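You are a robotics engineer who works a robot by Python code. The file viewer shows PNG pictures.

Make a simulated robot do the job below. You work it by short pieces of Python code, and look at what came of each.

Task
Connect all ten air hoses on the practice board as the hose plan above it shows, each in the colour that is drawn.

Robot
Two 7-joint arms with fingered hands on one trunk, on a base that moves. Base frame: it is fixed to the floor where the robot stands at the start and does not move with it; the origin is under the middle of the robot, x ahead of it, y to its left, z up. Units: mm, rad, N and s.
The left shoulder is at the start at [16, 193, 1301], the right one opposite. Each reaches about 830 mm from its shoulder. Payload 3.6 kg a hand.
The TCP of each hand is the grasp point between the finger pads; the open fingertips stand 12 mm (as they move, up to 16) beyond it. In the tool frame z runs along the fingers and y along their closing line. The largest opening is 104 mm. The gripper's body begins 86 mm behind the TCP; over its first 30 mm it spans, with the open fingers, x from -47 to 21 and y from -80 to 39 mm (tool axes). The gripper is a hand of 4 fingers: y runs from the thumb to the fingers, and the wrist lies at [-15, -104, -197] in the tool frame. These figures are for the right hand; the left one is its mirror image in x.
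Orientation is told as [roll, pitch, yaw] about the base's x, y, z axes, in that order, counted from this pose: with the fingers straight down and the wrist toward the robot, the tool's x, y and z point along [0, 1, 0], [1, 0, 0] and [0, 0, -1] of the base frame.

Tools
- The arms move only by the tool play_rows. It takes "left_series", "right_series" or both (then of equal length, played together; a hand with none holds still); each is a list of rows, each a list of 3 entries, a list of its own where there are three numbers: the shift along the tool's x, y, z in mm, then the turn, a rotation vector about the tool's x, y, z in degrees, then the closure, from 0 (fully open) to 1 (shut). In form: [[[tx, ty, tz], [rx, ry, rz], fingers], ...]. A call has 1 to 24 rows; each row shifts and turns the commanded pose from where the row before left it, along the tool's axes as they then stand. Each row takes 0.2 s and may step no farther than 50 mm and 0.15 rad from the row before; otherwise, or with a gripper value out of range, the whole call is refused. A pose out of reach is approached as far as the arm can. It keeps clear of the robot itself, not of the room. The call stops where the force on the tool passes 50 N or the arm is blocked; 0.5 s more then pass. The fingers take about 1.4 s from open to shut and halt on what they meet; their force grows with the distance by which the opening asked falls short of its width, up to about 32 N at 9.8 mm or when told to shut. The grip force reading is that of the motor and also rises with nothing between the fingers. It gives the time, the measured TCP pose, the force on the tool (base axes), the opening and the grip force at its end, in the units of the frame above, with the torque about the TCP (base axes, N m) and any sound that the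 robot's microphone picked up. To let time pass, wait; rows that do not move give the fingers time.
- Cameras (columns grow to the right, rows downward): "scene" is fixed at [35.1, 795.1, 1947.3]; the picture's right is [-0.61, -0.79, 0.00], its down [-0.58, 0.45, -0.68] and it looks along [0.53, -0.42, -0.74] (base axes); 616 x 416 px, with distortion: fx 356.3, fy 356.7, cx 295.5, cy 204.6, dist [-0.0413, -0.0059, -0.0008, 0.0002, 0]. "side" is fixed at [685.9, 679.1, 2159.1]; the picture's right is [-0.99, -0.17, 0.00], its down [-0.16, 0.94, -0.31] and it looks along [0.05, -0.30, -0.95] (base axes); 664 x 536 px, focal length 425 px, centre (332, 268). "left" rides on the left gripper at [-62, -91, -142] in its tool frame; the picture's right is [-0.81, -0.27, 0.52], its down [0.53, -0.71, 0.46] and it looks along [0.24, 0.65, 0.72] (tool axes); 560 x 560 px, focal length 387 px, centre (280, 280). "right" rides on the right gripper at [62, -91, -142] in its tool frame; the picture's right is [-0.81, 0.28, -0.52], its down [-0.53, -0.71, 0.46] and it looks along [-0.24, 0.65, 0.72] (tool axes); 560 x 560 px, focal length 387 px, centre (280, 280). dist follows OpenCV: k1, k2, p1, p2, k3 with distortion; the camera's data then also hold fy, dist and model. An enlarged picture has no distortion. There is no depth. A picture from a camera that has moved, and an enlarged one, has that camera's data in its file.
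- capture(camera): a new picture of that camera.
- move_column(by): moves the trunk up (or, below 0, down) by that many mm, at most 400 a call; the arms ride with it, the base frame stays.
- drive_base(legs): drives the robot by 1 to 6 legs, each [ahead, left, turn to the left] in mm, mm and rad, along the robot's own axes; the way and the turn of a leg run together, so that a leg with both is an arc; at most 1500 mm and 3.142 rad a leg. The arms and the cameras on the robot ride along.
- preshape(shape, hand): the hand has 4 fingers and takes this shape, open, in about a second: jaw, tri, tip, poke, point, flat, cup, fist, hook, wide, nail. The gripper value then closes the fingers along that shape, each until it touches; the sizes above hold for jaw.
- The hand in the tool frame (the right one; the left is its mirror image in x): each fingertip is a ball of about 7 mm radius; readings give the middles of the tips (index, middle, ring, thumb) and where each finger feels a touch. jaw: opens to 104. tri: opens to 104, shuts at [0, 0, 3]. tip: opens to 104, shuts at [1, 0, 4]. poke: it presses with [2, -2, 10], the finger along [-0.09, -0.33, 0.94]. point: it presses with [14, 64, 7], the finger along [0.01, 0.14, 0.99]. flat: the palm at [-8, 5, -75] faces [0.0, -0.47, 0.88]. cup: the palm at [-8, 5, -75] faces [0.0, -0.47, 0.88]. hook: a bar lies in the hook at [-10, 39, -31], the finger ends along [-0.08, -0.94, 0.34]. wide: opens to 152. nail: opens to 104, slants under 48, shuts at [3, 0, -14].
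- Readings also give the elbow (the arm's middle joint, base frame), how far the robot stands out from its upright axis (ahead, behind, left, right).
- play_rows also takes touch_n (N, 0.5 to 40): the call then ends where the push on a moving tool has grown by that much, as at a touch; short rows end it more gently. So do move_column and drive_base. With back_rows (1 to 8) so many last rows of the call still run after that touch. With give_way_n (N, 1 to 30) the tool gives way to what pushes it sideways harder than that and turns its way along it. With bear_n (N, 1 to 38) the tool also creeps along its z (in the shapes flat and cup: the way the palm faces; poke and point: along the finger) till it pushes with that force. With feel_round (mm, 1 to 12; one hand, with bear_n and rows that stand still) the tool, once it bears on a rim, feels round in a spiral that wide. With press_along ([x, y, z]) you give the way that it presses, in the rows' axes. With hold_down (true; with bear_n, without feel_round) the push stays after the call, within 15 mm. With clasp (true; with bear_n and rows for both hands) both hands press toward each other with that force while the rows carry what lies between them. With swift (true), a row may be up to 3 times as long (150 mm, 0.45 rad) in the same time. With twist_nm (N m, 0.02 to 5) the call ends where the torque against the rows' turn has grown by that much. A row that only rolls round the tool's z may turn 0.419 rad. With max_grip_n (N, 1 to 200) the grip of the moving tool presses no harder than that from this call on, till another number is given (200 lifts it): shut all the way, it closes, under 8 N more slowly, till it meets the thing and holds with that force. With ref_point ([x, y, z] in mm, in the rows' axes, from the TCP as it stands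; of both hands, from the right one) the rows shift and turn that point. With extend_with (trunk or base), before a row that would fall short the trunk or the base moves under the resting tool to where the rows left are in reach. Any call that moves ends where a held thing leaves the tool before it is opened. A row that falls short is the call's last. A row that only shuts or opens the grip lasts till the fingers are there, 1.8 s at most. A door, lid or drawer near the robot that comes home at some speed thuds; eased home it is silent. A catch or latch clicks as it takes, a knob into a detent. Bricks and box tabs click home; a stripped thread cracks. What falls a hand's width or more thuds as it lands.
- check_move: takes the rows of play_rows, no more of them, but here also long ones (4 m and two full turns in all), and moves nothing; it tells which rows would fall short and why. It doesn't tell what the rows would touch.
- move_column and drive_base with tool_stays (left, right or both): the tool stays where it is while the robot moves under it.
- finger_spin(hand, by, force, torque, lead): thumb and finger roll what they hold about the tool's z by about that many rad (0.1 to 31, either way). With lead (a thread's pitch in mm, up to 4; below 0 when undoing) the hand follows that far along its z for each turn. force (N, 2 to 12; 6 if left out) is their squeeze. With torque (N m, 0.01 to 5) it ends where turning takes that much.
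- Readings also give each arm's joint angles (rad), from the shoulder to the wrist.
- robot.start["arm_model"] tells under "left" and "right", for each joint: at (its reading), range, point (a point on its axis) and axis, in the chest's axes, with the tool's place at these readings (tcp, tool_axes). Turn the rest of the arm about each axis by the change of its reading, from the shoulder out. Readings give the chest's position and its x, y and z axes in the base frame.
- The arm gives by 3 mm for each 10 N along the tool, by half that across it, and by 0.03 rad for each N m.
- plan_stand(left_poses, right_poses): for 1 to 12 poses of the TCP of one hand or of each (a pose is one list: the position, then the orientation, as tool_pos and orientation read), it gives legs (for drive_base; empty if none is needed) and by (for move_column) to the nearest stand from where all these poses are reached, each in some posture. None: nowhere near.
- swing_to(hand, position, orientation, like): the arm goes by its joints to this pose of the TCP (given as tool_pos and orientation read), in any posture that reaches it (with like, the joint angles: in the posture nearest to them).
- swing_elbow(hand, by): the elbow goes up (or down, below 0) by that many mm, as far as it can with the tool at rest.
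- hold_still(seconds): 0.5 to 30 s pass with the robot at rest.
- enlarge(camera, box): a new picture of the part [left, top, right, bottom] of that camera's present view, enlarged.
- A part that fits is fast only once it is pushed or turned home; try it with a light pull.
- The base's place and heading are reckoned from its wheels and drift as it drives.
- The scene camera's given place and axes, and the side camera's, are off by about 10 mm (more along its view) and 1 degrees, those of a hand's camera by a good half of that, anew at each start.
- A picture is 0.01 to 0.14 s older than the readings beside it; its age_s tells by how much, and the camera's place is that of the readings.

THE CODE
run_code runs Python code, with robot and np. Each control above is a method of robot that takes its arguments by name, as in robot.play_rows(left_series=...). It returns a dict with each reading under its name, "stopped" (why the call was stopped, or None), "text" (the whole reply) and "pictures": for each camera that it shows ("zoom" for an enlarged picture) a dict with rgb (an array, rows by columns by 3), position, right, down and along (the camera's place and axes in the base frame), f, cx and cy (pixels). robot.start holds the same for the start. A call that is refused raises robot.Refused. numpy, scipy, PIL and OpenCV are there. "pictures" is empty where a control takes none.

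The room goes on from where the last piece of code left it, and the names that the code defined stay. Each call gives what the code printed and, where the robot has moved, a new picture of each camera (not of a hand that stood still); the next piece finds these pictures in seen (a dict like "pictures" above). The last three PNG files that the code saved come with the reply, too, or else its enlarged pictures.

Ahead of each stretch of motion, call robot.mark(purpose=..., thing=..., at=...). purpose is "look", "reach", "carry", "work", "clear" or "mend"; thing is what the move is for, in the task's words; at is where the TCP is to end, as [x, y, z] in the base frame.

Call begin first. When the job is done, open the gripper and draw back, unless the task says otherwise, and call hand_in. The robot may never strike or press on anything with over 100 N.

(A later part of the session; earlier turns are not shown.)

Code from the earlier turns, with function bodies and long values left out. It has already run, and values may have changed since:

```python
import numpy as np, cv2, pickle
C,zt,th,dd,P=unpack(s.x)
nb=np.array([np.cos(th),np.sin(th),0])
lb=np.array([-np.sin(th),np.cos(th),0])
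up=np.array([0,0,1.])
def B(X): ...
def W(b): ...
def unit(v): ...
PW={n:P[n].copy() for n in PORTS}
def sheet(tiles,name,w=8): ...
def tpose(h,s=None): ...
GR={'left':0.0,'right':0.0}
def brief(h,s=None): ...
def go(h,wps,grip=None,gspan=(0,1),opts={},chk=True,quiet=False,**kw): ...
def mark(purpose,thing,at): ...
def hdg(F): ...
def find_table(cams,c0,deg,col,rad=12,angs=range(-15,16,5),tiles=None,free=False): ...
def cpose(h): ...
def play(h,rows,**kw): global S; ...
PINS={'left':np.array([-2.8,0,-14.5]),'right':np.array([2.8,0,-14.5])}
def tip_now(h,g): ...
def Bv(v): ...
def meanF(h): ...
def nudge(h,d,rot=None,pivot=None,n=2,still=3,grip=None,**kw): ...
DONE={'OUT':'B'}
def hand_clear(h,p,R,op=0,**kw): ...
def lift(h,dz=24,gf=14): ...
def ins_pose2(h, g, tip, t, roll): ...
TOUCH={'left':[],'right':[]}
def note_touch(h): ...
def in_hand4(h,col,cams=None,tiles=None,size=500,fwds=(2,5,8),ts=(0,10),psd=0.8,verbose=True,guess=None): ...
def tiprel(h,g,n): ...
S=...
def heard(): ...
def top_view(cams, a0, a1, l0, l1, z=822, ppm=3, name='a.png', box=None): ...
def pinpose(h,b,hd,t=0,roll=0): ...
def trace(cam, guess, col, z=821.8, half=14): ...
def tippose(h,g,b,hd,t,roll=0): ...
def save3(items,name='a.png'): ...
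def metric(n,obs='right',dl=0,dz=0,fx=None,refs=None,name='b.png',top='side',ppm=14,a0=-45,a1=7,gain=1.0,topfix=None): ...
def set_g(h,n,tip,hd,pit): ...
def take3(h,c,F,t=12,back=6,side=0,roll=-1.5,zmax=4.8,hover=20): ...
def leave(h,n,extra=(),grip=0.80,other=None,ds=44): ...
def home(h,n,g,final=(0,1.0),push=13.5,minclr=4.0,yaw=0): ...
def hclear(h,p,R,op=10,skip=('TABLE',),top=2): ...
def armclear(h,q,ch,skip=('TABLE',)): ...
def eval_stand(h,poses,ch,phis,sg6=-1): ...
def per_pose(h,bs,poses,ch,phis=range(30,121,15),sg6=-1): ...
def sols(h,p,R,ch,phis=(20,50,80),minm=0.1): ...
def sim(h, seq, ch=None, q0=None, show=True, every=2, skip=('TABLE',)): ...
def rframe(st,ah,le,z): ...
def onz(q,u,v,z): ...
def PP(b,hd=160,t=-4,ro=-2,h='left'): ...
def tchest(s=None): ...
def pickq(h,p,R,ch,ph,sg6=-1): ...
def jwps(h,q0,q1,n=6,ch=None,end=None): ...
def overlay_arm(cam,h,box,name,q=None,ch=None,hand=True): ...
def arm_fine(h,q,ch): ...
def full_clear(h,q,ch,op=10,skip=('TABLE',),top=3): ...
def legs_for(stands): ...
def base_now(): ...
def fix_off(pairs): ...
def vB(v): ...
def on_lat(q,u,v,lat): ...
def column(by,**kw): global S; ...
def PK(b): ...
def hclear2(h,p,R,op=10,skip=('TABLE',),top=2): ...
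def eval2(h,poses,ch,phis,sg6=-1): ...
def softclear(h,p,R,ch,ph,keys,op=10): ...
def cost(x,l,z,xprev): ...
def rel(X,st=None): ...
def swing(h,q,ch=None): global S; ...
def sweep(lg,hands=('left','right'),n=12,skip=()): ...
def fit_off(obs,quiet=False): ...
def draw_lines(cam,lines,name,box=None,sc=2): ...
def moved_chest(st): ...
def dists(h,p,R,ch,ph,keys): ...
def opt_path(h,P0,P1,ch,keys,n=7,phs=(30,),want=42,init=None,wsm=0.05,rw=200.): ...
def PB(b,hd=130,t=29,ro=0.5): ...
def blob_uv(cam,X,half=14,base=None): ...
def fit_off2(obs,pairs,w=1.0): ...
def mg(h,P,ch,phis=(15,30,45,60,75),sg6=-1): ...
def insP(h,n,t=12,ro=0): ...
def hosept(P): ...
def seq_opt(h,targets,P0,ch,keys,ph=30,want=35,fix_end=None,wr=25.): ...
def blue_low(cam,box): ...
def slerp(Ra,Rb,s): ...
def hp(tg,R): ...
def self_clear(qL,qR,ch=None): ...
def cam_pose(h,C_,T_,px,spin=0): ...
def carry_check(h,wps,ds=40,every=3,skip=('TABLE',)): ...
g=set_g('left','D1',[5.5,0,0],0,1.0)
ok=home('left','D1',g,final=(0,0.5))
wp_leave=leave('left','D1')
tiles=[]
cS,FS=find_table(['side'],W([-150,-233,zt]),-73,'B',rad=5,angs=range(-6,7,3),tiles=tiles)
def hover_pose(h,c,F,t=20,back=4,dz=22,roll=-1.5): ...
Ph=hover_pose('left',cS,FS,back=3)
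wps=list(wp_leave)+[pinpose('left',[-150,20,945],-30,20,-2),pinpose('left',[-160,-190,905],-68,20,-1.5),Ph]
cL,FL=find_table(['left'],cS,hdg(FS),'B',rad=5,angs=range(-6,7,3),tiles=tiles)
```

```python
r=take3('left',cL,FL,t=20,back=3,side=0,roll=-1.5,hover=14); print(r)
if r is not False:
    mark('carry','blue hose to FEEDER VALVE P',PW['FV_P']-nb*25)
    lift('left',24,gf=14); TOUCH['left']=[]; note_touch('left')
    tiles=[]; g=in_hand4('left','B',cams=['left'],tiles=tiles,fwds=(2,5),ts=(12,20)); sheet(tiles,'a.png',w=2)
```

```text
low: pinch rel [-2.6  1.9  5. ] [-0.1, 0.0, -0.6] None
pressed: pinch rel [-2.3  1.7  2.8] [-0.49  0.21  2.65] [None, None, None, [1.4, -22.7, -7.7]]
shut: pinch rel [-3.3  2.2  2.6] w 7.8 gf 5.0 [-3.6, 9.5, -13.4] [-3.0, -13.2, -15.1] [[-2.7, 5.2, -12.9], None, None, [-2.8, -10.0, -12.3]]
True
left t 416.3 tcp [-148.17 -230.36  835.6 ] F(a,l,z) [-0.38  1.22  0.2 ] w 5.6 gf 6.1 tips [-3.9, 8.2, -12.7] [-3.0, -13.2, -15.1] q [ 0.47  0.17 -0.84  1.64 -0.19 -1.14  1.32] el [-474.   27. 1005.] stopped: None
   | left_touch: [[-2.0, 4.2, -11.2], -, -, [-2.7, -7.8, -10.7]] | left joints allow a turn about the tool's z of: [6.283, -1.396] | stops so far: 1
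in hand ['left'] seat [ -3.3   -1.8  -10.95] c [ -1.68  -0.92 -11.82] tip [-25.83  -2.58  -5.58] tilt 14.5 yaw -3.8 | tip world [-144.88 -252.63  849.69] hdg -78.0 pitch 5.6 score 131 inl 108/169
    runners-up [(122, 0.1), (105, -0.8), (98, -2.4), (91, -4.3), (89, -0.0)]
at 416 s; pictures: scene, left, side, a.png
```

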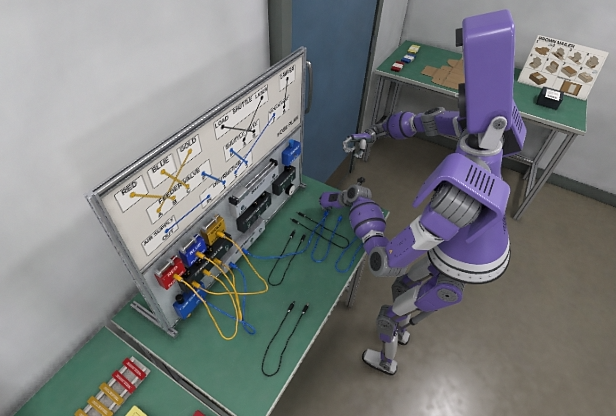

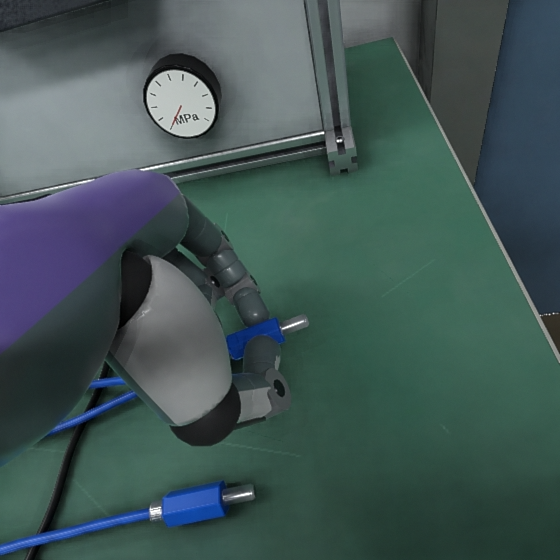

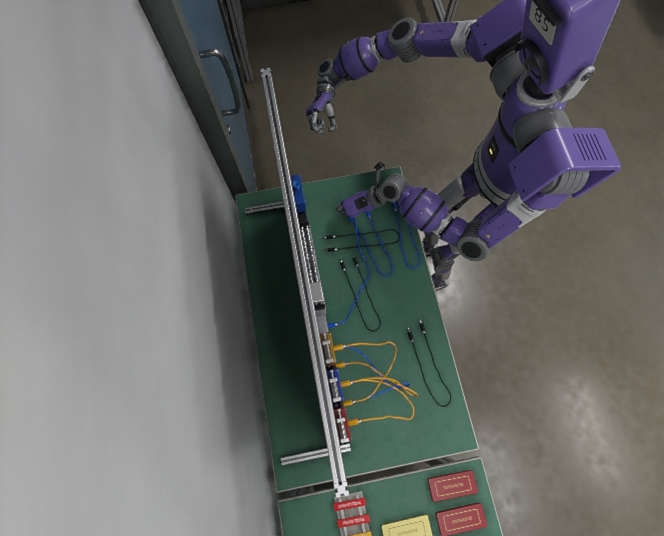

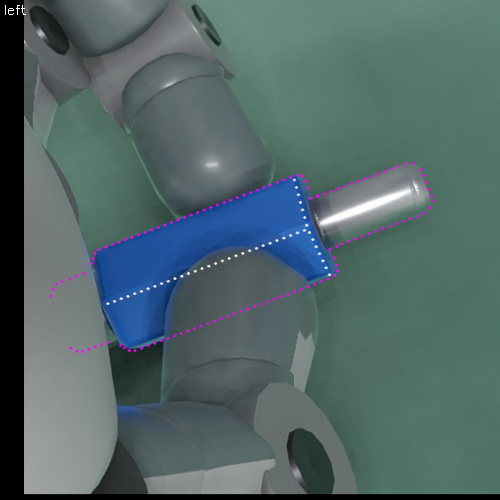

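```python
for t_ in (19,22):
  for ro in (-10,-20,-30):
    P=ins_pose2('left',g,PW['FV_P']+nb*12,t_,ro); print(t_,ro,hand_clear('left',*P,top=4),mg('left',P,tchest()))
# GOLD hose in 3D
tr_=trace('side',[[-40,233],[-100,237],[-150,247],[-185,246],[-198,268]],'Y') if False else None
save3([('right',PW['FV_P']-nb*60+up*40,130),('scene',PW['FV_P']-nb*80+up*20,130)],'a.png')
```

```text
19 -10 [(-16.6, 'SHUT', 'cam'), (3.4, 'FV', 'th'), (8.4, 'PANEL', 'cam'), (15.6, 'plugFV_C', 'iPIP')] 0.53
19 -20 [(-16.6, 'SHUT', 'cam'), (3.4, 'FV', 'th'), (8.4, 'PANEL', 'cam'), (18.1, 'SV', 'thb')] 0.57
19 -30 [(-13.4, 'SHUT', 'cam'), (3.4, 'FV', 'th'), (5.1, 'SOL60', 'cam'), (8.4, 'PANEL', 'cam')] 0.61
22 -10 [(-8.7, 'SHUT', 'cam'), (3.4, 'FV', 'th'), (14.0, 'plugFV_C', 'iPIP'), (16.3, 'PANEL', 'cam')] 0.57
22 -20 [(-8.7, 'SHUT', 'cam'), (3.4, 'FV', 'th'), (16.3, 'PANEL', 'cam'), (20.5, 'SV', 'thb')] 0.61
22 -30 [(-7.8, 'SHUT', 'cam'), (3.4, 'FV', 'th'), (6.8, 'SOL60', 'cam'), (16.3, 'PANEL', 'cam')] 0.61
at 416 s; pictures: a.png
```

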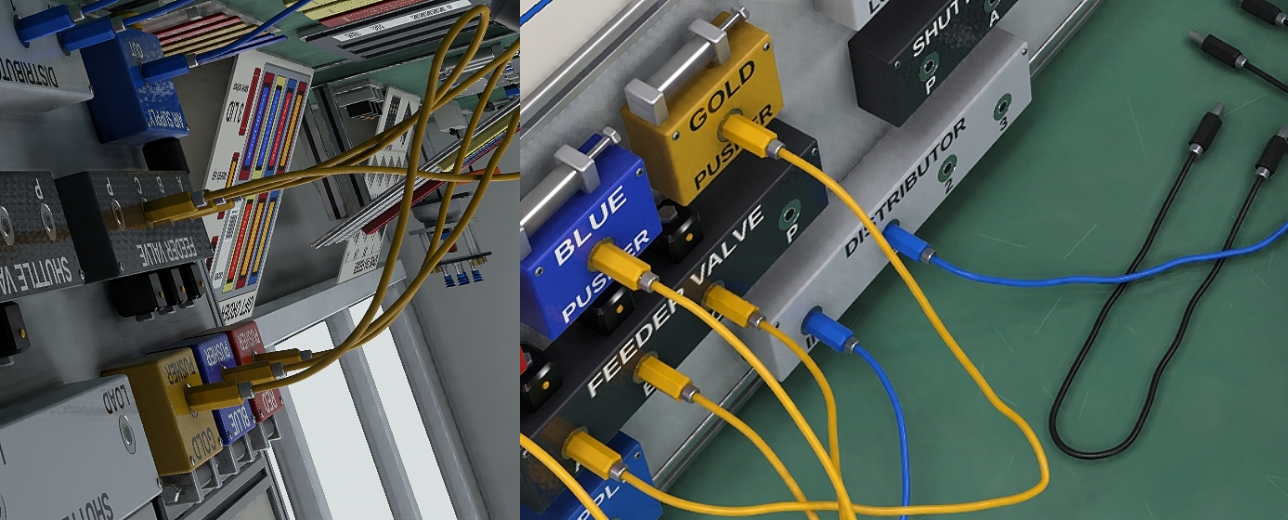

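```python
Ppre=ins_pose2('left',g,PW['FV_P']-nb*15+up*0,20,-30)
wps=[tippose('left',g,[-150,-180,900],-72,20,-2),tippose('left',g,[-150,20,965],-35,20,-14),tippose('left',g,[-95,170,985],-10,20,-27),tippose('left',g,[-45,232,979],-2,20,-30),Ppre]
rows,seq,qs=carry_check('left',wps,ds=38)
go('left',wps,ds=38); print(S.get('left_touch'))
TOUCH['left']=[];note_touch('left')
tiles=[]; g=in_hand4('left','B',cams=['left'],tiles=tiles,fwds=(-2,2),ts=(0,12)); sheet(tiles,'a.png',w=2); print(tiprel('left',g,'FV_P'))
r=metric('FV_P',obs='right',refs=['SV_P','SV_A','FV_P'],name='b.png',ppm=18)
```

```text
2 [-154. -151.  887.] [ 0.42  0.36 -0.74  1.93 -0.09 -1.29  1.29] e 0.0 [(109.3, 'VV', 'iPIP')] el [-489.   89. 1011.]
   5 [-160.  -45.  924.] [ 0.31  0.45 -0.6   2.12 -0.28 -1.48  1.45] e 0.0 [(122.7, 'SV', 'iPIP')] el [-520.  120. 1014.]
   8 [-157.   61.  955.] [ 0.28  0.51 -0.46  2.14 -0.43 -1.62  1.56] e 0.0 [(134.7, 'SV', 'iPIP')] el [-528.  138. 1021.]
   11 [-121.  165.  971.] [ 0.4   0.51 -0.39  1.89 -0.57 -1.67  1.64] e 0.0 [(113.3, 'FV', 'iPIP')] el [-493.  140. 1031.]
   14 [-50. 244. 967.] [ 0.7   0.42 -0.37  1.35 -0.66 -1.57  1.77] e 0.0 [(31.3, 'SHUT', 'cam')] el [-415.  117. 1058.]
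   15 [-37. 247. 966.] [ 0.76  0.39 -0.37  1.24 -0.67 -1.56  1.81] e 0.0 [(13.2, 'SHUT', 'cam')] el [-399.  107. 1065.]
left t 420.0 tcp [-35.58 243.75 964.4 ] F(a,l,z) [ 0.5  -0.09  0.3 ] w 4.2 gf 6.2 tips [-3.9, 8.2, -12.7] [-3.5, -12.7, -15.1] q [ 0.76  0.37 -0.36  1.23 -0.7  -1.55  1.81] el [-396.  100. 1064.] stopped: None
   | left_touch: [[-2.0, 3.2, -8.6], -, -, [-1.3, -7.8, -9.1]] | left joints allow a turn about the tool's z of: [4.189, -1.396] | stops so far: 1
   rows 16 err [ 3.  -2.7 -1.9] [0.09 0.25 0.13]
[[-2.0, 3.2, -8.6], None, None, [-1.3, -7.8, -9.1]]
in hand ['left'] seat [-3.3  -2.3  -8.85] c [-2.42 -2.34 -8.97] tip [-27.21  -0.68  -6.23] tilt 6.3 yaw 3.8 | tip world [-12.09 237.17 977.98] hdg -0.1 pitch 15.4 score 111 inl 93/170
    runners-up [(111, 0.0), (111, 0.1), (111, -0.0), (111, 0.0), (109, 0.0)]
[-12.09  -2.35  -0.09]
ring fix right [('SV_P', 79), ('SV_A', 82), ('FV_P', 69)] [ 1.66 -1.27 -3.7 ]
at 420 s; pictures: scene, left, side, a.png, b.png
```

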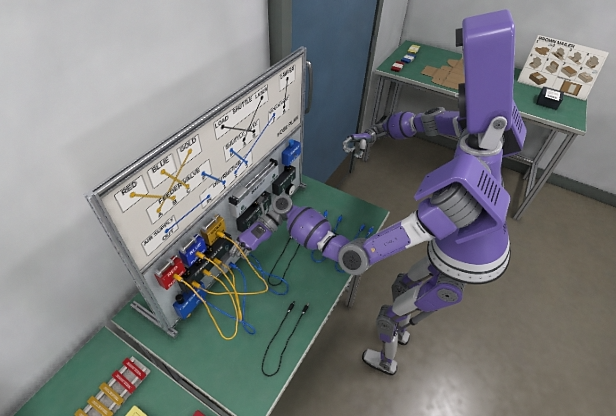

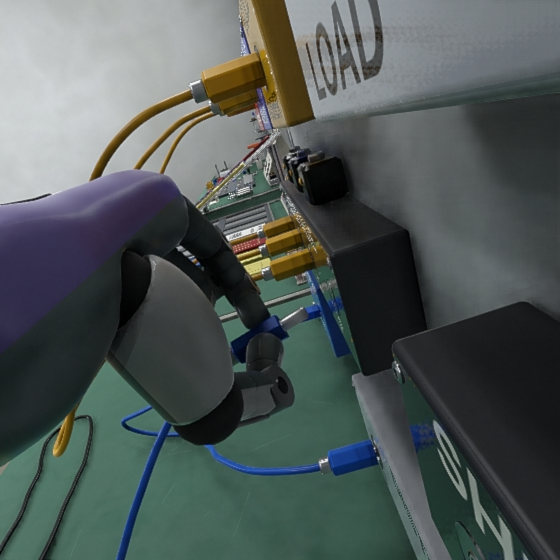

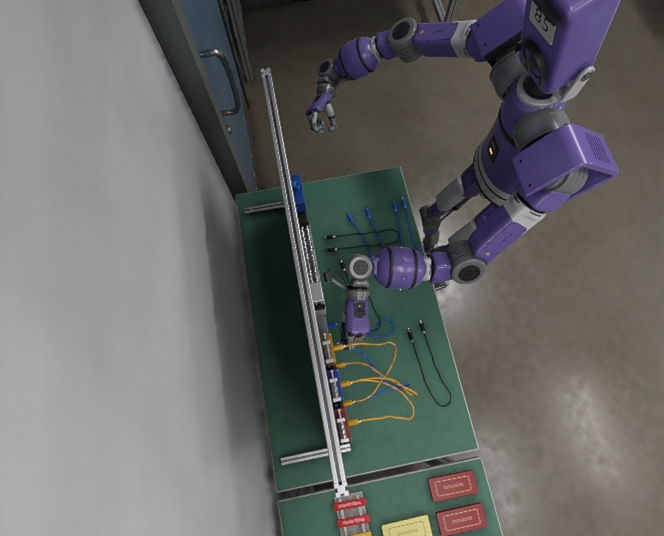

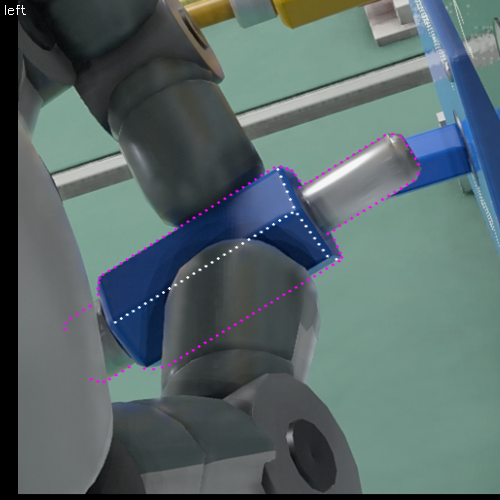

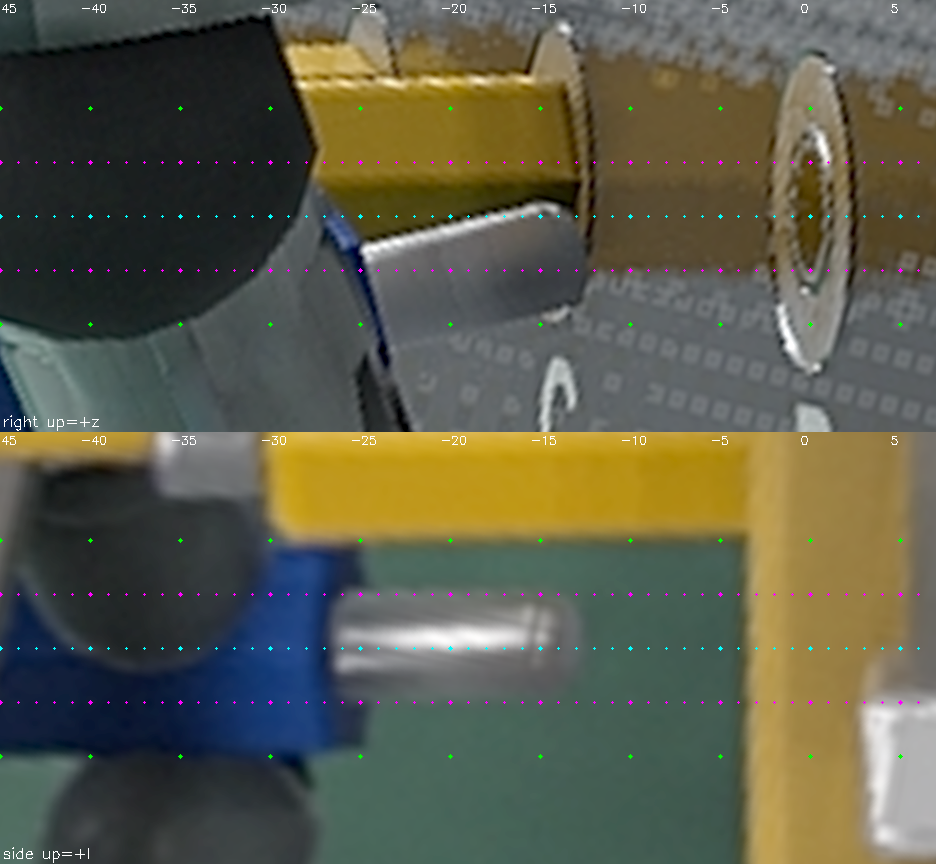

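```python
p,R=tpose('left'); camW=p+R@np.array([-63,-105,-156.]); print(B(camW).round(),hand_clear('left',p,R))
top_view(['side'],-70,40,20,130,z=1070,ppm=8,name='a.png')
save3([('right',camW,45)],'b.png')
```

```text
[ -23.   71. 1061.] [(11.1, 'SHUT', 'cam'), (19.8, 'SOL60', 'cam'), (28.4, 'FV', 'th')]
at 420 s; pictures: a.png, b.png
```

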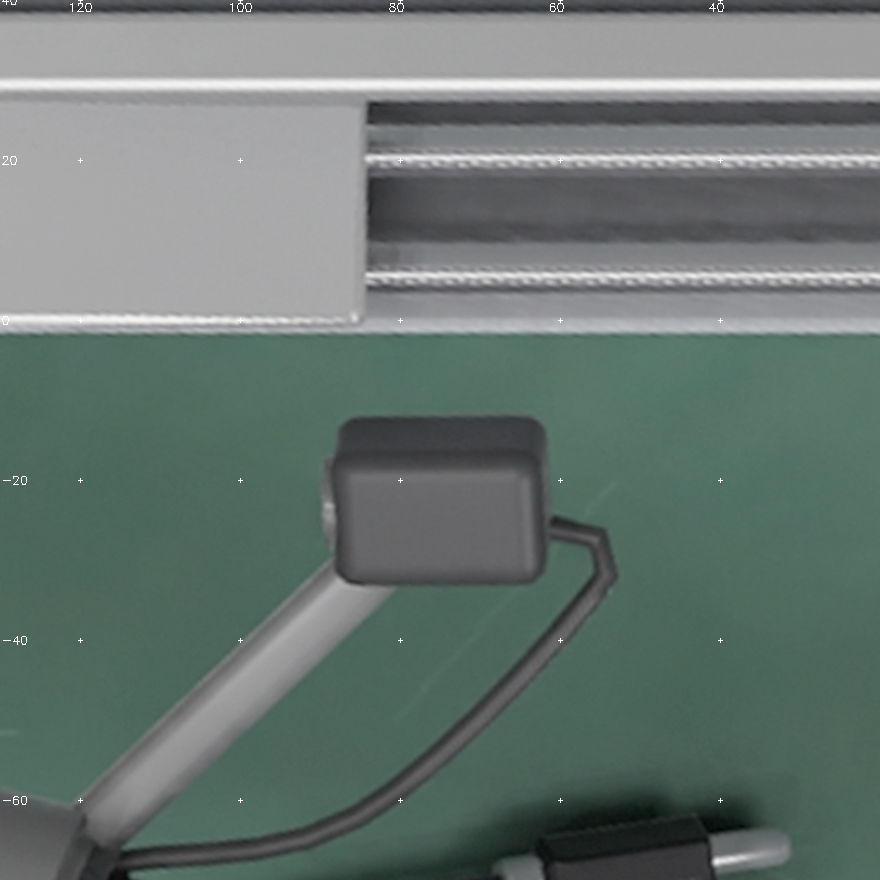

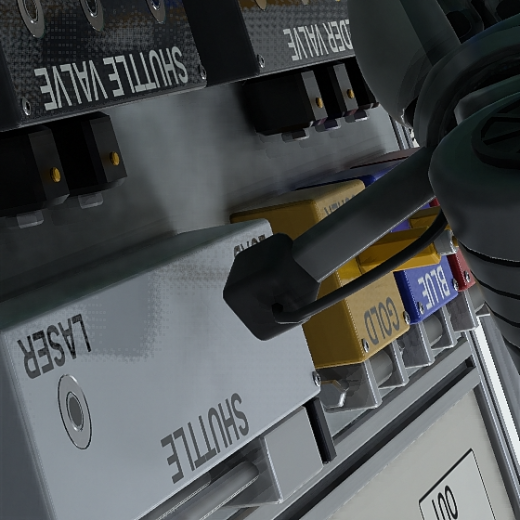

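```python
g=set_g('left','FV_P',[-12.6,-0.6,-1.9],2,14.5)
mark('work','blue hose into FEEDER VALVE P',PW['FV_P']-nb*12)
nudge('left',[11.2,0.6,1.7],rot=[0,0,-4.5],pivot=tip_now('left',g),n=3,still=2)
print(tiprel('left',g,'FV_P'),hand_clear('left',*tpose('left')))
r=metric('FV_P',obs='right',refs=['SV_P','SV_A','SV_B'],name='b.png',ppm=18)
```

```text
moved [12.    3.27  0.4 ] F [ 0.4  -0.41 -0.63] gf 6.1 w 4.2 tips [-3.9, 8.2, -12.7] [-3.5, -12.7, -15.1]  []
[-1.12  0.79 -1.42] [(13.4, 'SHUT', 'cam'), (17.9, 'FV', 'i'), (23.0, 'SOL60', 'cam')]
ring fix right [('SV_P', 78), ('SV_A', 79), ('SV_B', 80)] [ 1.78 -0.8  -3.53]
at 421 s; pictures: scene, left, side, b.png
```

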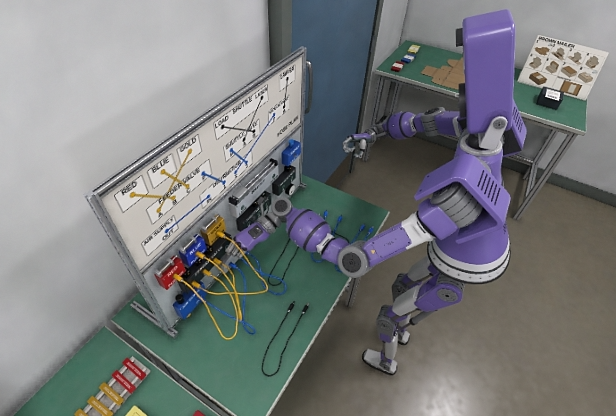

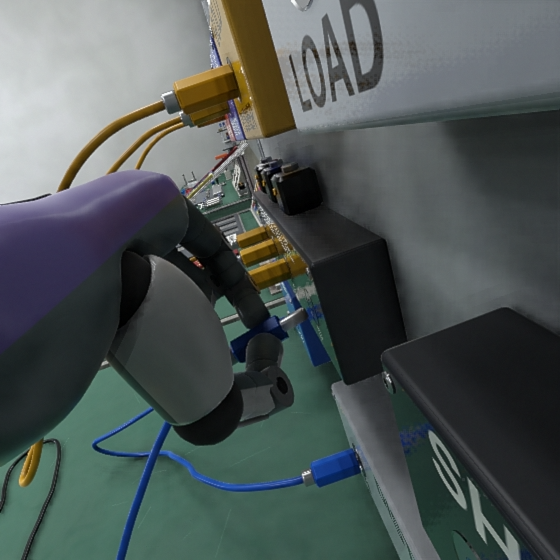

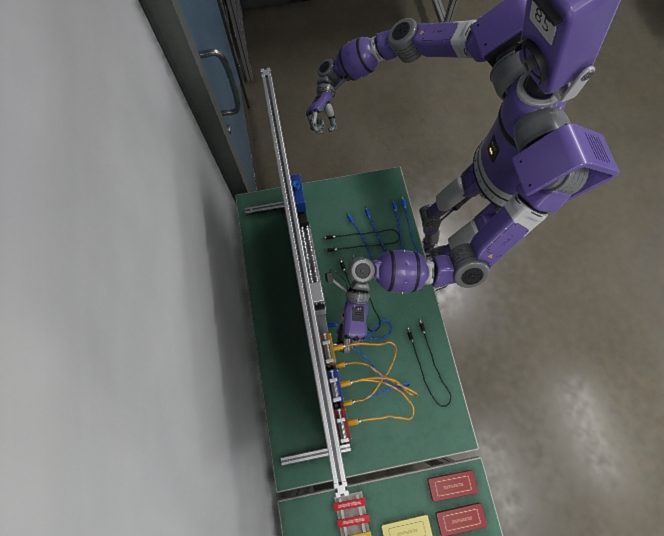

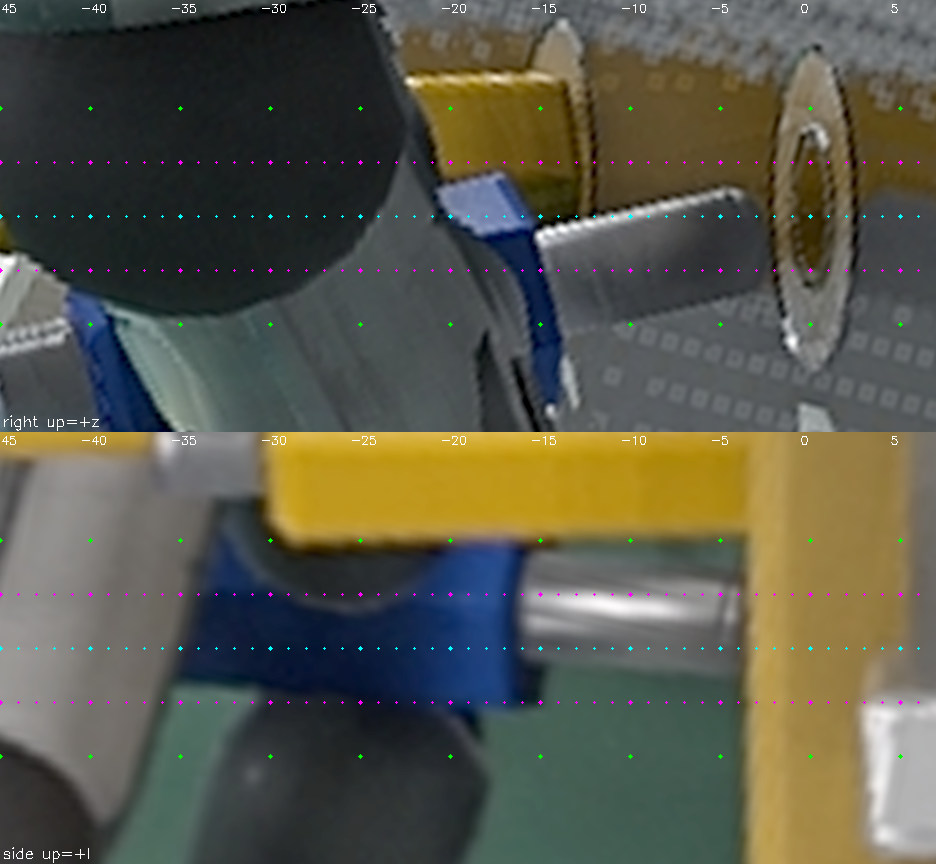

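```python
def moves(h,steps,still=2,**kw):
    # steps: list of board-frame shifts, one row each, played as one call
    p,R=cpose(h); rows=[[(R.T@Bv(np.array(d,float))).tolist(),[0,0,0],GR[h]] for d in steps]+[[[0,0,0],[0,0,0],GR[h]]]*still
    p0=tpose(h)[0]; play(h,rows,**kw)
    print('moved',vB(tpose(h)[0]-p0).round(1),'F',meanF(h).round(1),'w',S[h+'_grip_width'],'gf',S[h+'_gripper_force'],S['stopped'],heard())
moves('left',[[1.2,-0.6,1.1],[2.2,-0.1,0.55],[2.2,0,0.55]],touch_n=6)
if meanF('left')[0]>-2.5:
    moves('left',[[1.0,0,2.2],[1.2,0,2.2]],touch_n=8)
r=metric('FV_P',obs='right',refs=['SV_P','SV_A','SV_B'],name='b.png',ppm=18)
```

```text
moved [5.  1.7 2.4] F [-1.5 -0.9 -0.1] w 4.8 gf 5.8 None []
moved [ 1.6 -1.2  3.8] F [-2.3 -1.1 -3. ] w 3.3 gf 14.2 None []
ring fix right [('SV_P', 79), ('SV_A', 80), ('SV_B', 80)] [ 2.07 -0.36 -3.46]
at 424 s; pictures: scene, left, side, b.png
```

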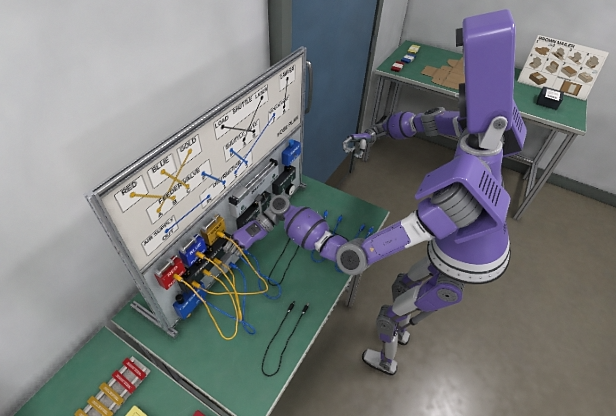

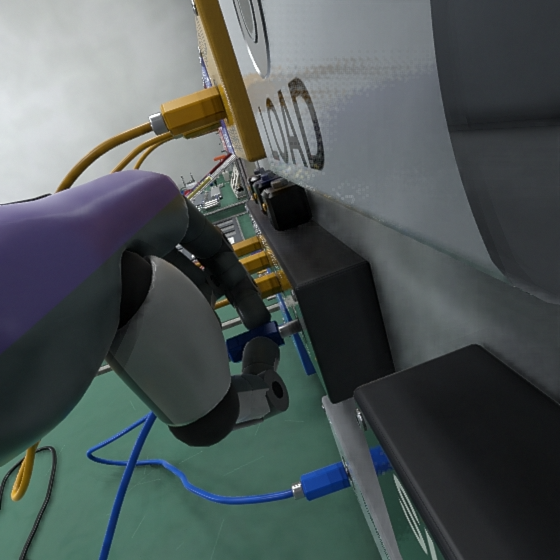

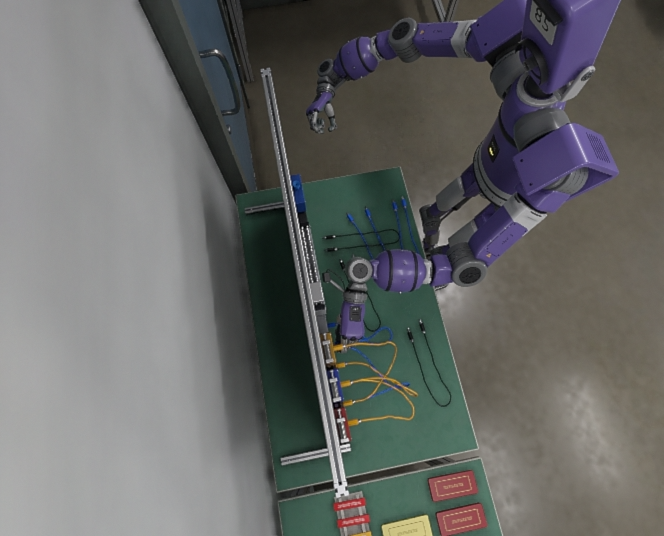

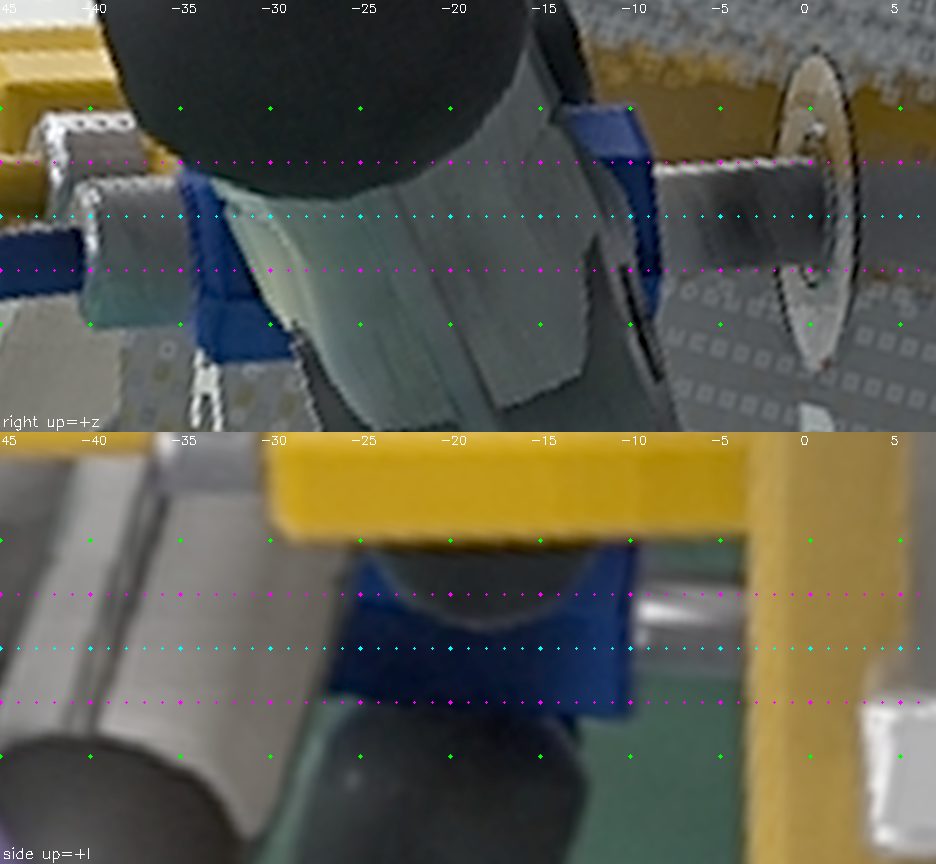

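```python
g=set_g('left','FV_P',[2.7,0,0],-3.5,2.5)
ok=home('left','FV_P',g,final=(-1.0,0.0)); print(ok,meanF('left'))
r=metric('FV_P',obs='right',refs=['SV_P','SV_A','SV_B'],name='b.png',ppm=18)
```

```text
lean -6.0 [(1.7, 'SHUT', 'cam'), (17.1, 'SOL60', 'cam')]
moved [10.42 -1.9  -0.7 ] F [-21.88  -4.49  -2.37] gf 32.1 w 2.3 tips [-4.5, 8.0, -12.5] [2.4, -11.6, -15.9]  []
by pose [12.42 -1.71  1.19] [(1.4, 'FV', 'th'), (3.3, 'SHUT', 'cam'), (17.2, 'SOL60', 'cam')]
False [-21.88  -4.49  -2.37]
ring fix right [('SV_P', 78), ('SV_A', 80), ('SV_B', 80)] [ 0.7  -0.68 -2.78]
at 426 s; pictures: scene, left, side, b.png
```

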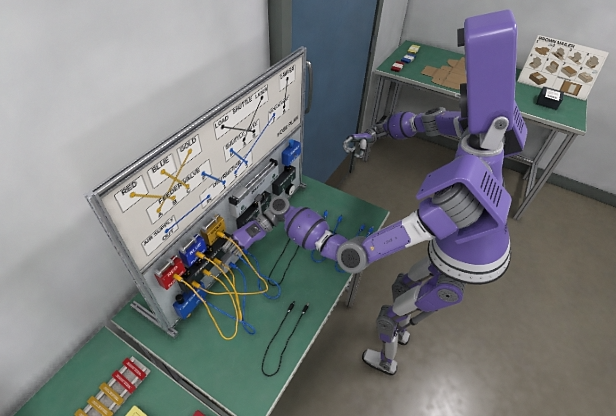

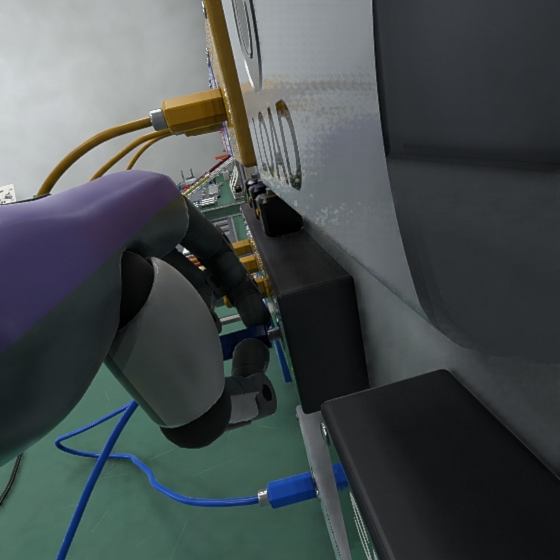

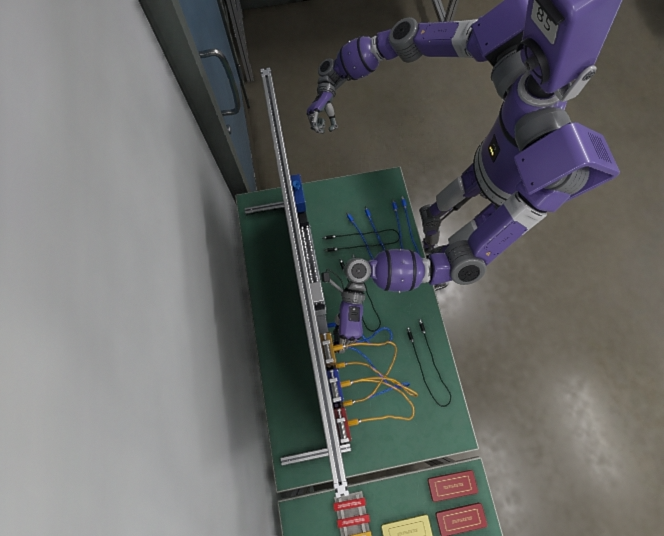

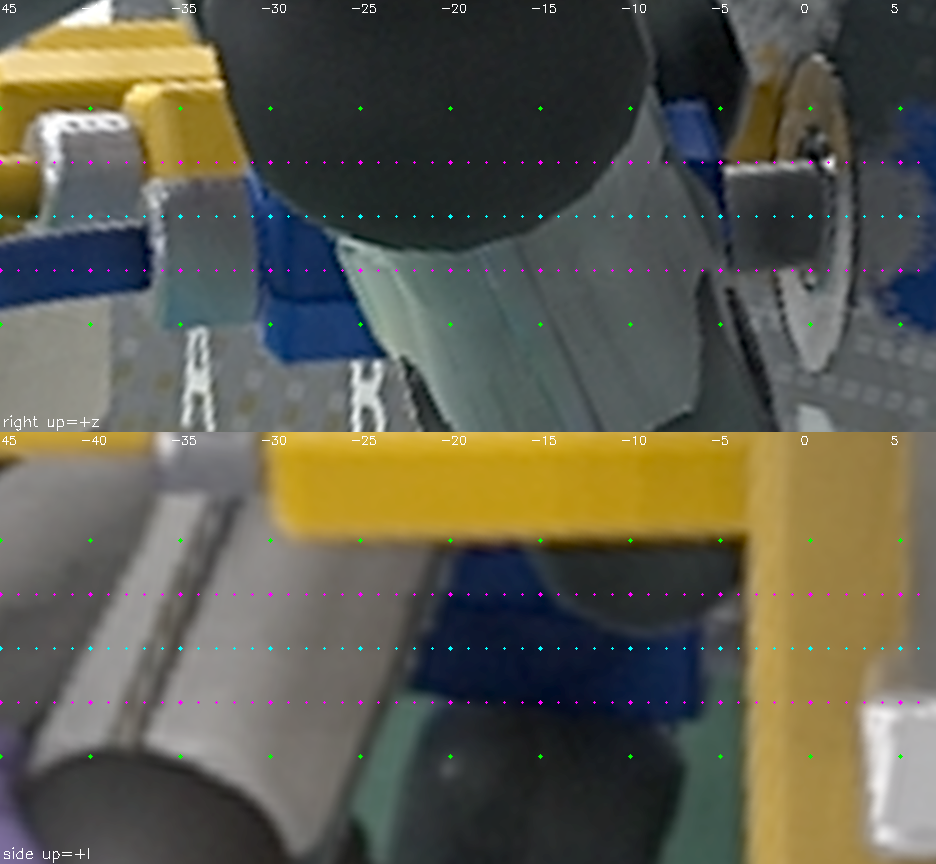

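```python
p,R=tpose('left'); pc,Rc=cpose('left'); print('cmd-meas',vB(pc-p).round(1),'pin',(B(p+R@PINS['left'])-B(PW['FV_P'])).round(1))
mark('mend','blue plug half in FEEDER VALVE P',p-nb*18)
tgt=p-nb*18.5+R[:,2]*3-lb*0.8
d1=-nb*3.5
rows=[[(Rc.T@d1).tolist(),[0,0,0],1.0],[[0,0,0],[0,0,0],0.85]]
play('left',rows,max_grip_n=14); print(S['left_grip_width'],S['left_contact_force'])
go('left',[(tgt,Rc)],ds=7,blend=0.5)
r=metric('FV_P',obs='right',refs=['SV_P','SV_A','SV_B'],name='b.png',ppm=18)
save3([('left',PW['FV_P']-nb*20,32)],'a.png')
```

```text
cmd-meas [6.2 2.4 4.2] pin [-10.7  -0.9   4.6]
12.8 [-2.3, -2.4, 0.3]
left t 429.8 tcp [-23.67 245.13 964.  ] F(a,l,z) [-0.13 -1.45  0.3 ] w 15.6 gf 0.1 tips [-2.8, 16.0, -12.8] [-1.8, -14.8, -15.3] q [ 0.72  0.41 -0.38  1.26 -0.69 -1.44  1.89] el [-411.  111. 1060.] stopped: None
   | left joints allow a turn about the tool's z of: [2.094, -1.745] | stops so far: 1
   rows 5 err [ 0.5 -0.9 -4. ] [-0.22  0.13 -0.06]
ring fix right [('SV_P', 77), ('SV_A', 79), ('SV_B', 80)] [ 0.65 -0.85 -0.91]
at 430 s; pictures: scene, left, side, b.png, a.png
```

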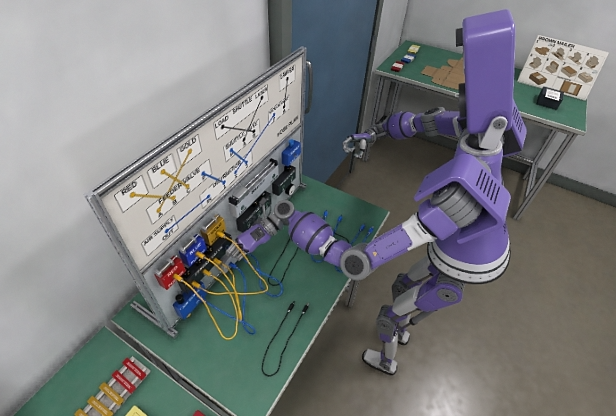

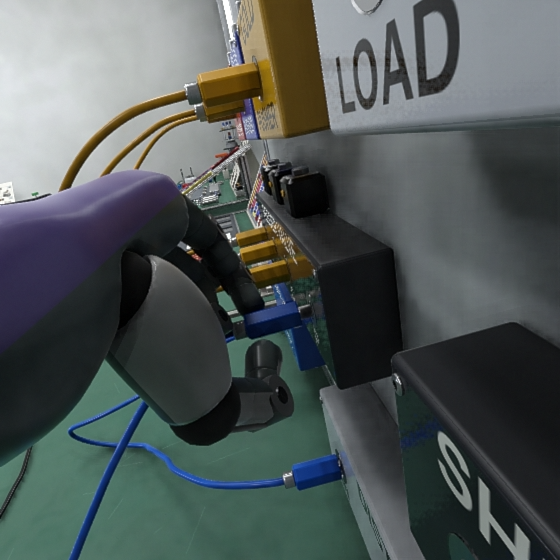

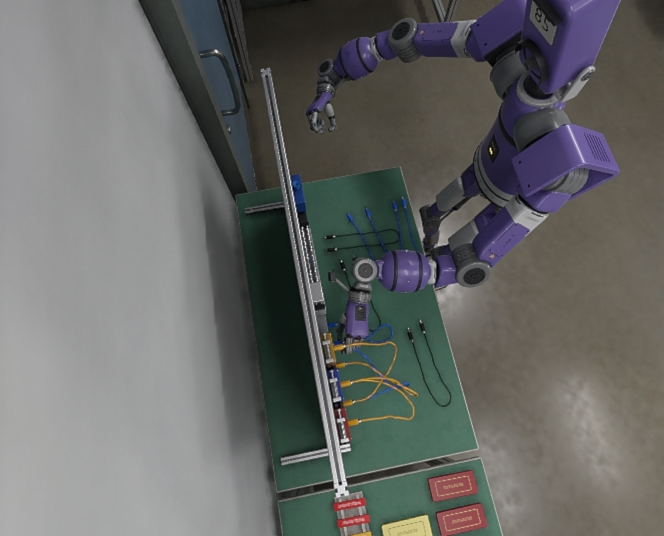

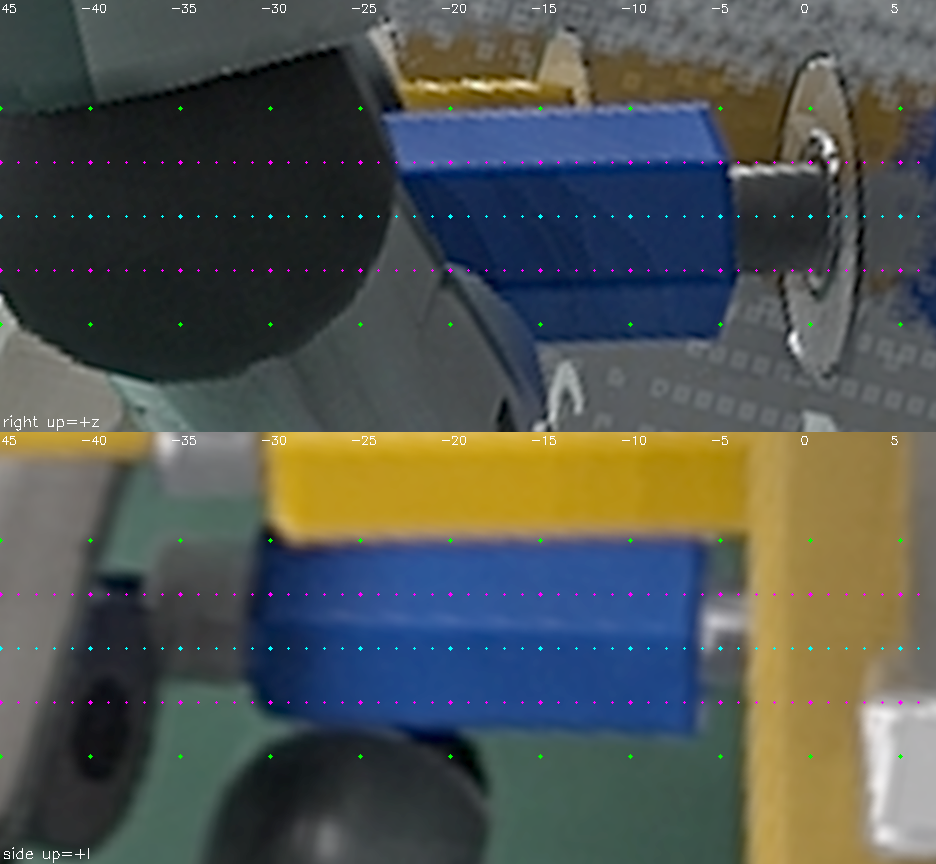

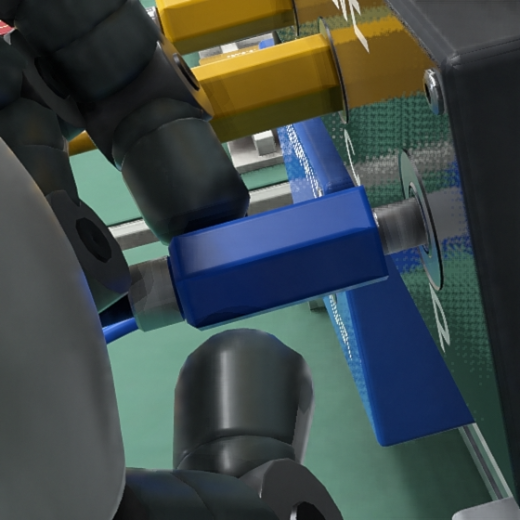

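```python
p,R=tpose('left'); print('plug in tool',(R.T@(PW['FV_P']+Bv([-25,0.6,-0.9])-p)).round(1))
moves('left',[[0,2.2,2.6]],still=0)
play('left',[[[0,0,0],[0,0,0],1.0]]*3,max_grip_n=14)
brief('left'); print(meanF('left'))
r=metric('FV_P',obs='right',refs=['SV_P','SV_A','SV_B'],name='b.png',ppm=18)
save3([('left',PW['FV_P']-nb*20,32)],'a.png')
```

```text
plug in tool [ -5.3   1.9 -13. ]
moved [1.  1.1 2.3] F [-0.2  0.2 -0.2] w 15.6 gf 0.1 None []
left t 431.8 tcp [-23.72 246.66 967.9 ] F(a,l,z) [-0.26 -1.51  1.  ] w 6.7 gf 14.0 tips [-3.6, 8.4, -14.2] [-3.4, -12.2, -14.5] q [ 0.72  0.41 -0.37  1.27 -0.68 -1.44  1.89] el [-409.  111. 1062.] stopped: None
   | left_mean force: [-0.14, -0.35, 0.24] | left_touch: [[-4.1, 5.2, -10.6], -, -, [-2.3, -7.8, -11.4]] | right_mean force: [-0.08, 0.01, 0.3] | left joints allow a turn about the tool's z of: [2.094, -1.745] | stops so far: 1
[-0.26 -0.28  0.24]
ring fix right [('SV_P', 77), ('SV_A', 79), ('SV_B', 81)] [ 0.67 -0.81 -0.95]
at 432 s; pictures: scene, left, side, b.png, a.png
```

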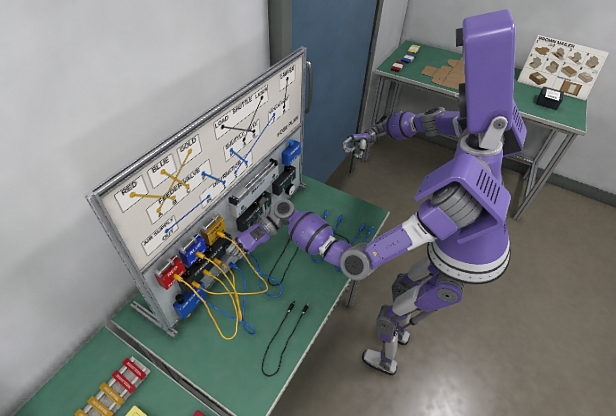

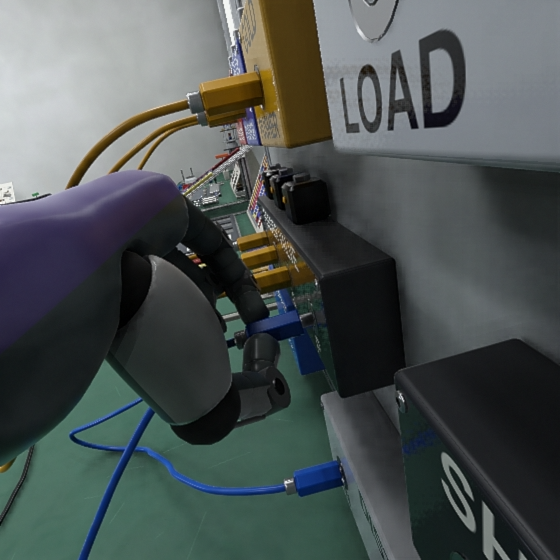

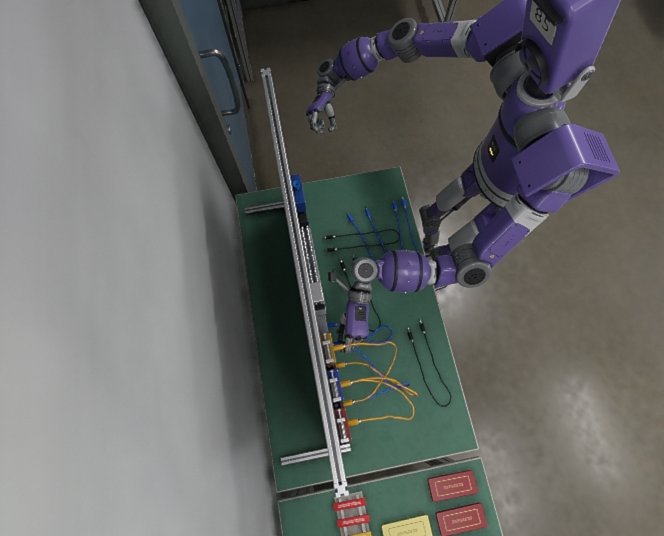

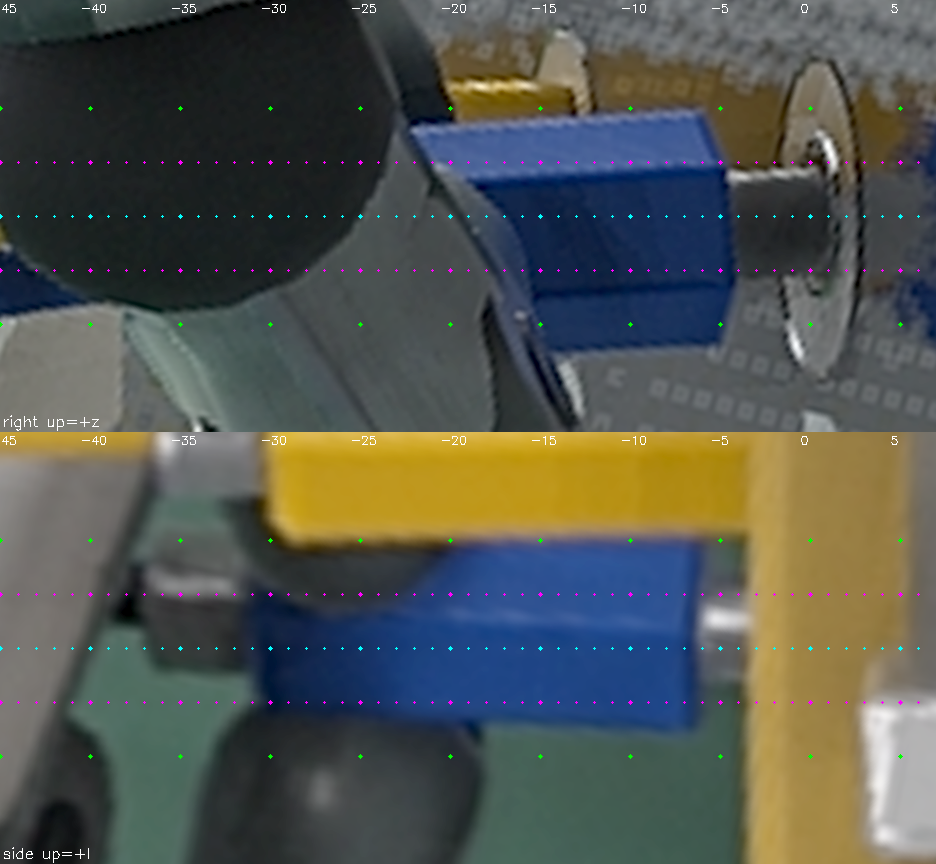

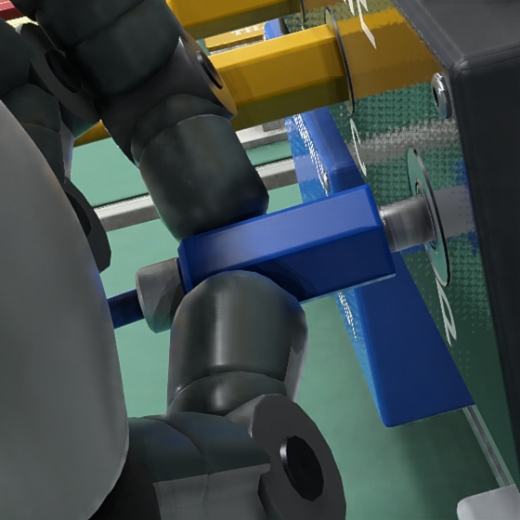

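```python
print(hand_clear('left',*tpose('left')))
mark('work','blue hose into FEEDER VALVE P',PW['FV_P']-nb*18)
moves('left',[[0.5,-0.7,1.2],[2,0,0],[2.2,0,0],[2.2,0,0],[2.2,0,0],[2.2,0,0]],max_grip_n=32)
r=metric('FV_P',obs='right',refs=['SV_P','SV_A','SV_B'],name='b.png',ppm=18)
```

```text
[(18.7, 'FV', 'th'), (22.2, 'SHUT', 'cam'), (27.2, 'plugFV_C', 'iDIP')]
moved [ 5.9 -0.7  1.6] F [-18.   -1.3  -0.3] w 4.5 gf 31.9 None []
ring fix right [('SV_P', 79), ('SV_A', 83), ('SV_B', 83)] [ 2.53 -0.5  -2.72]
at 434 s; pictures: scene, left, side, b.png
```

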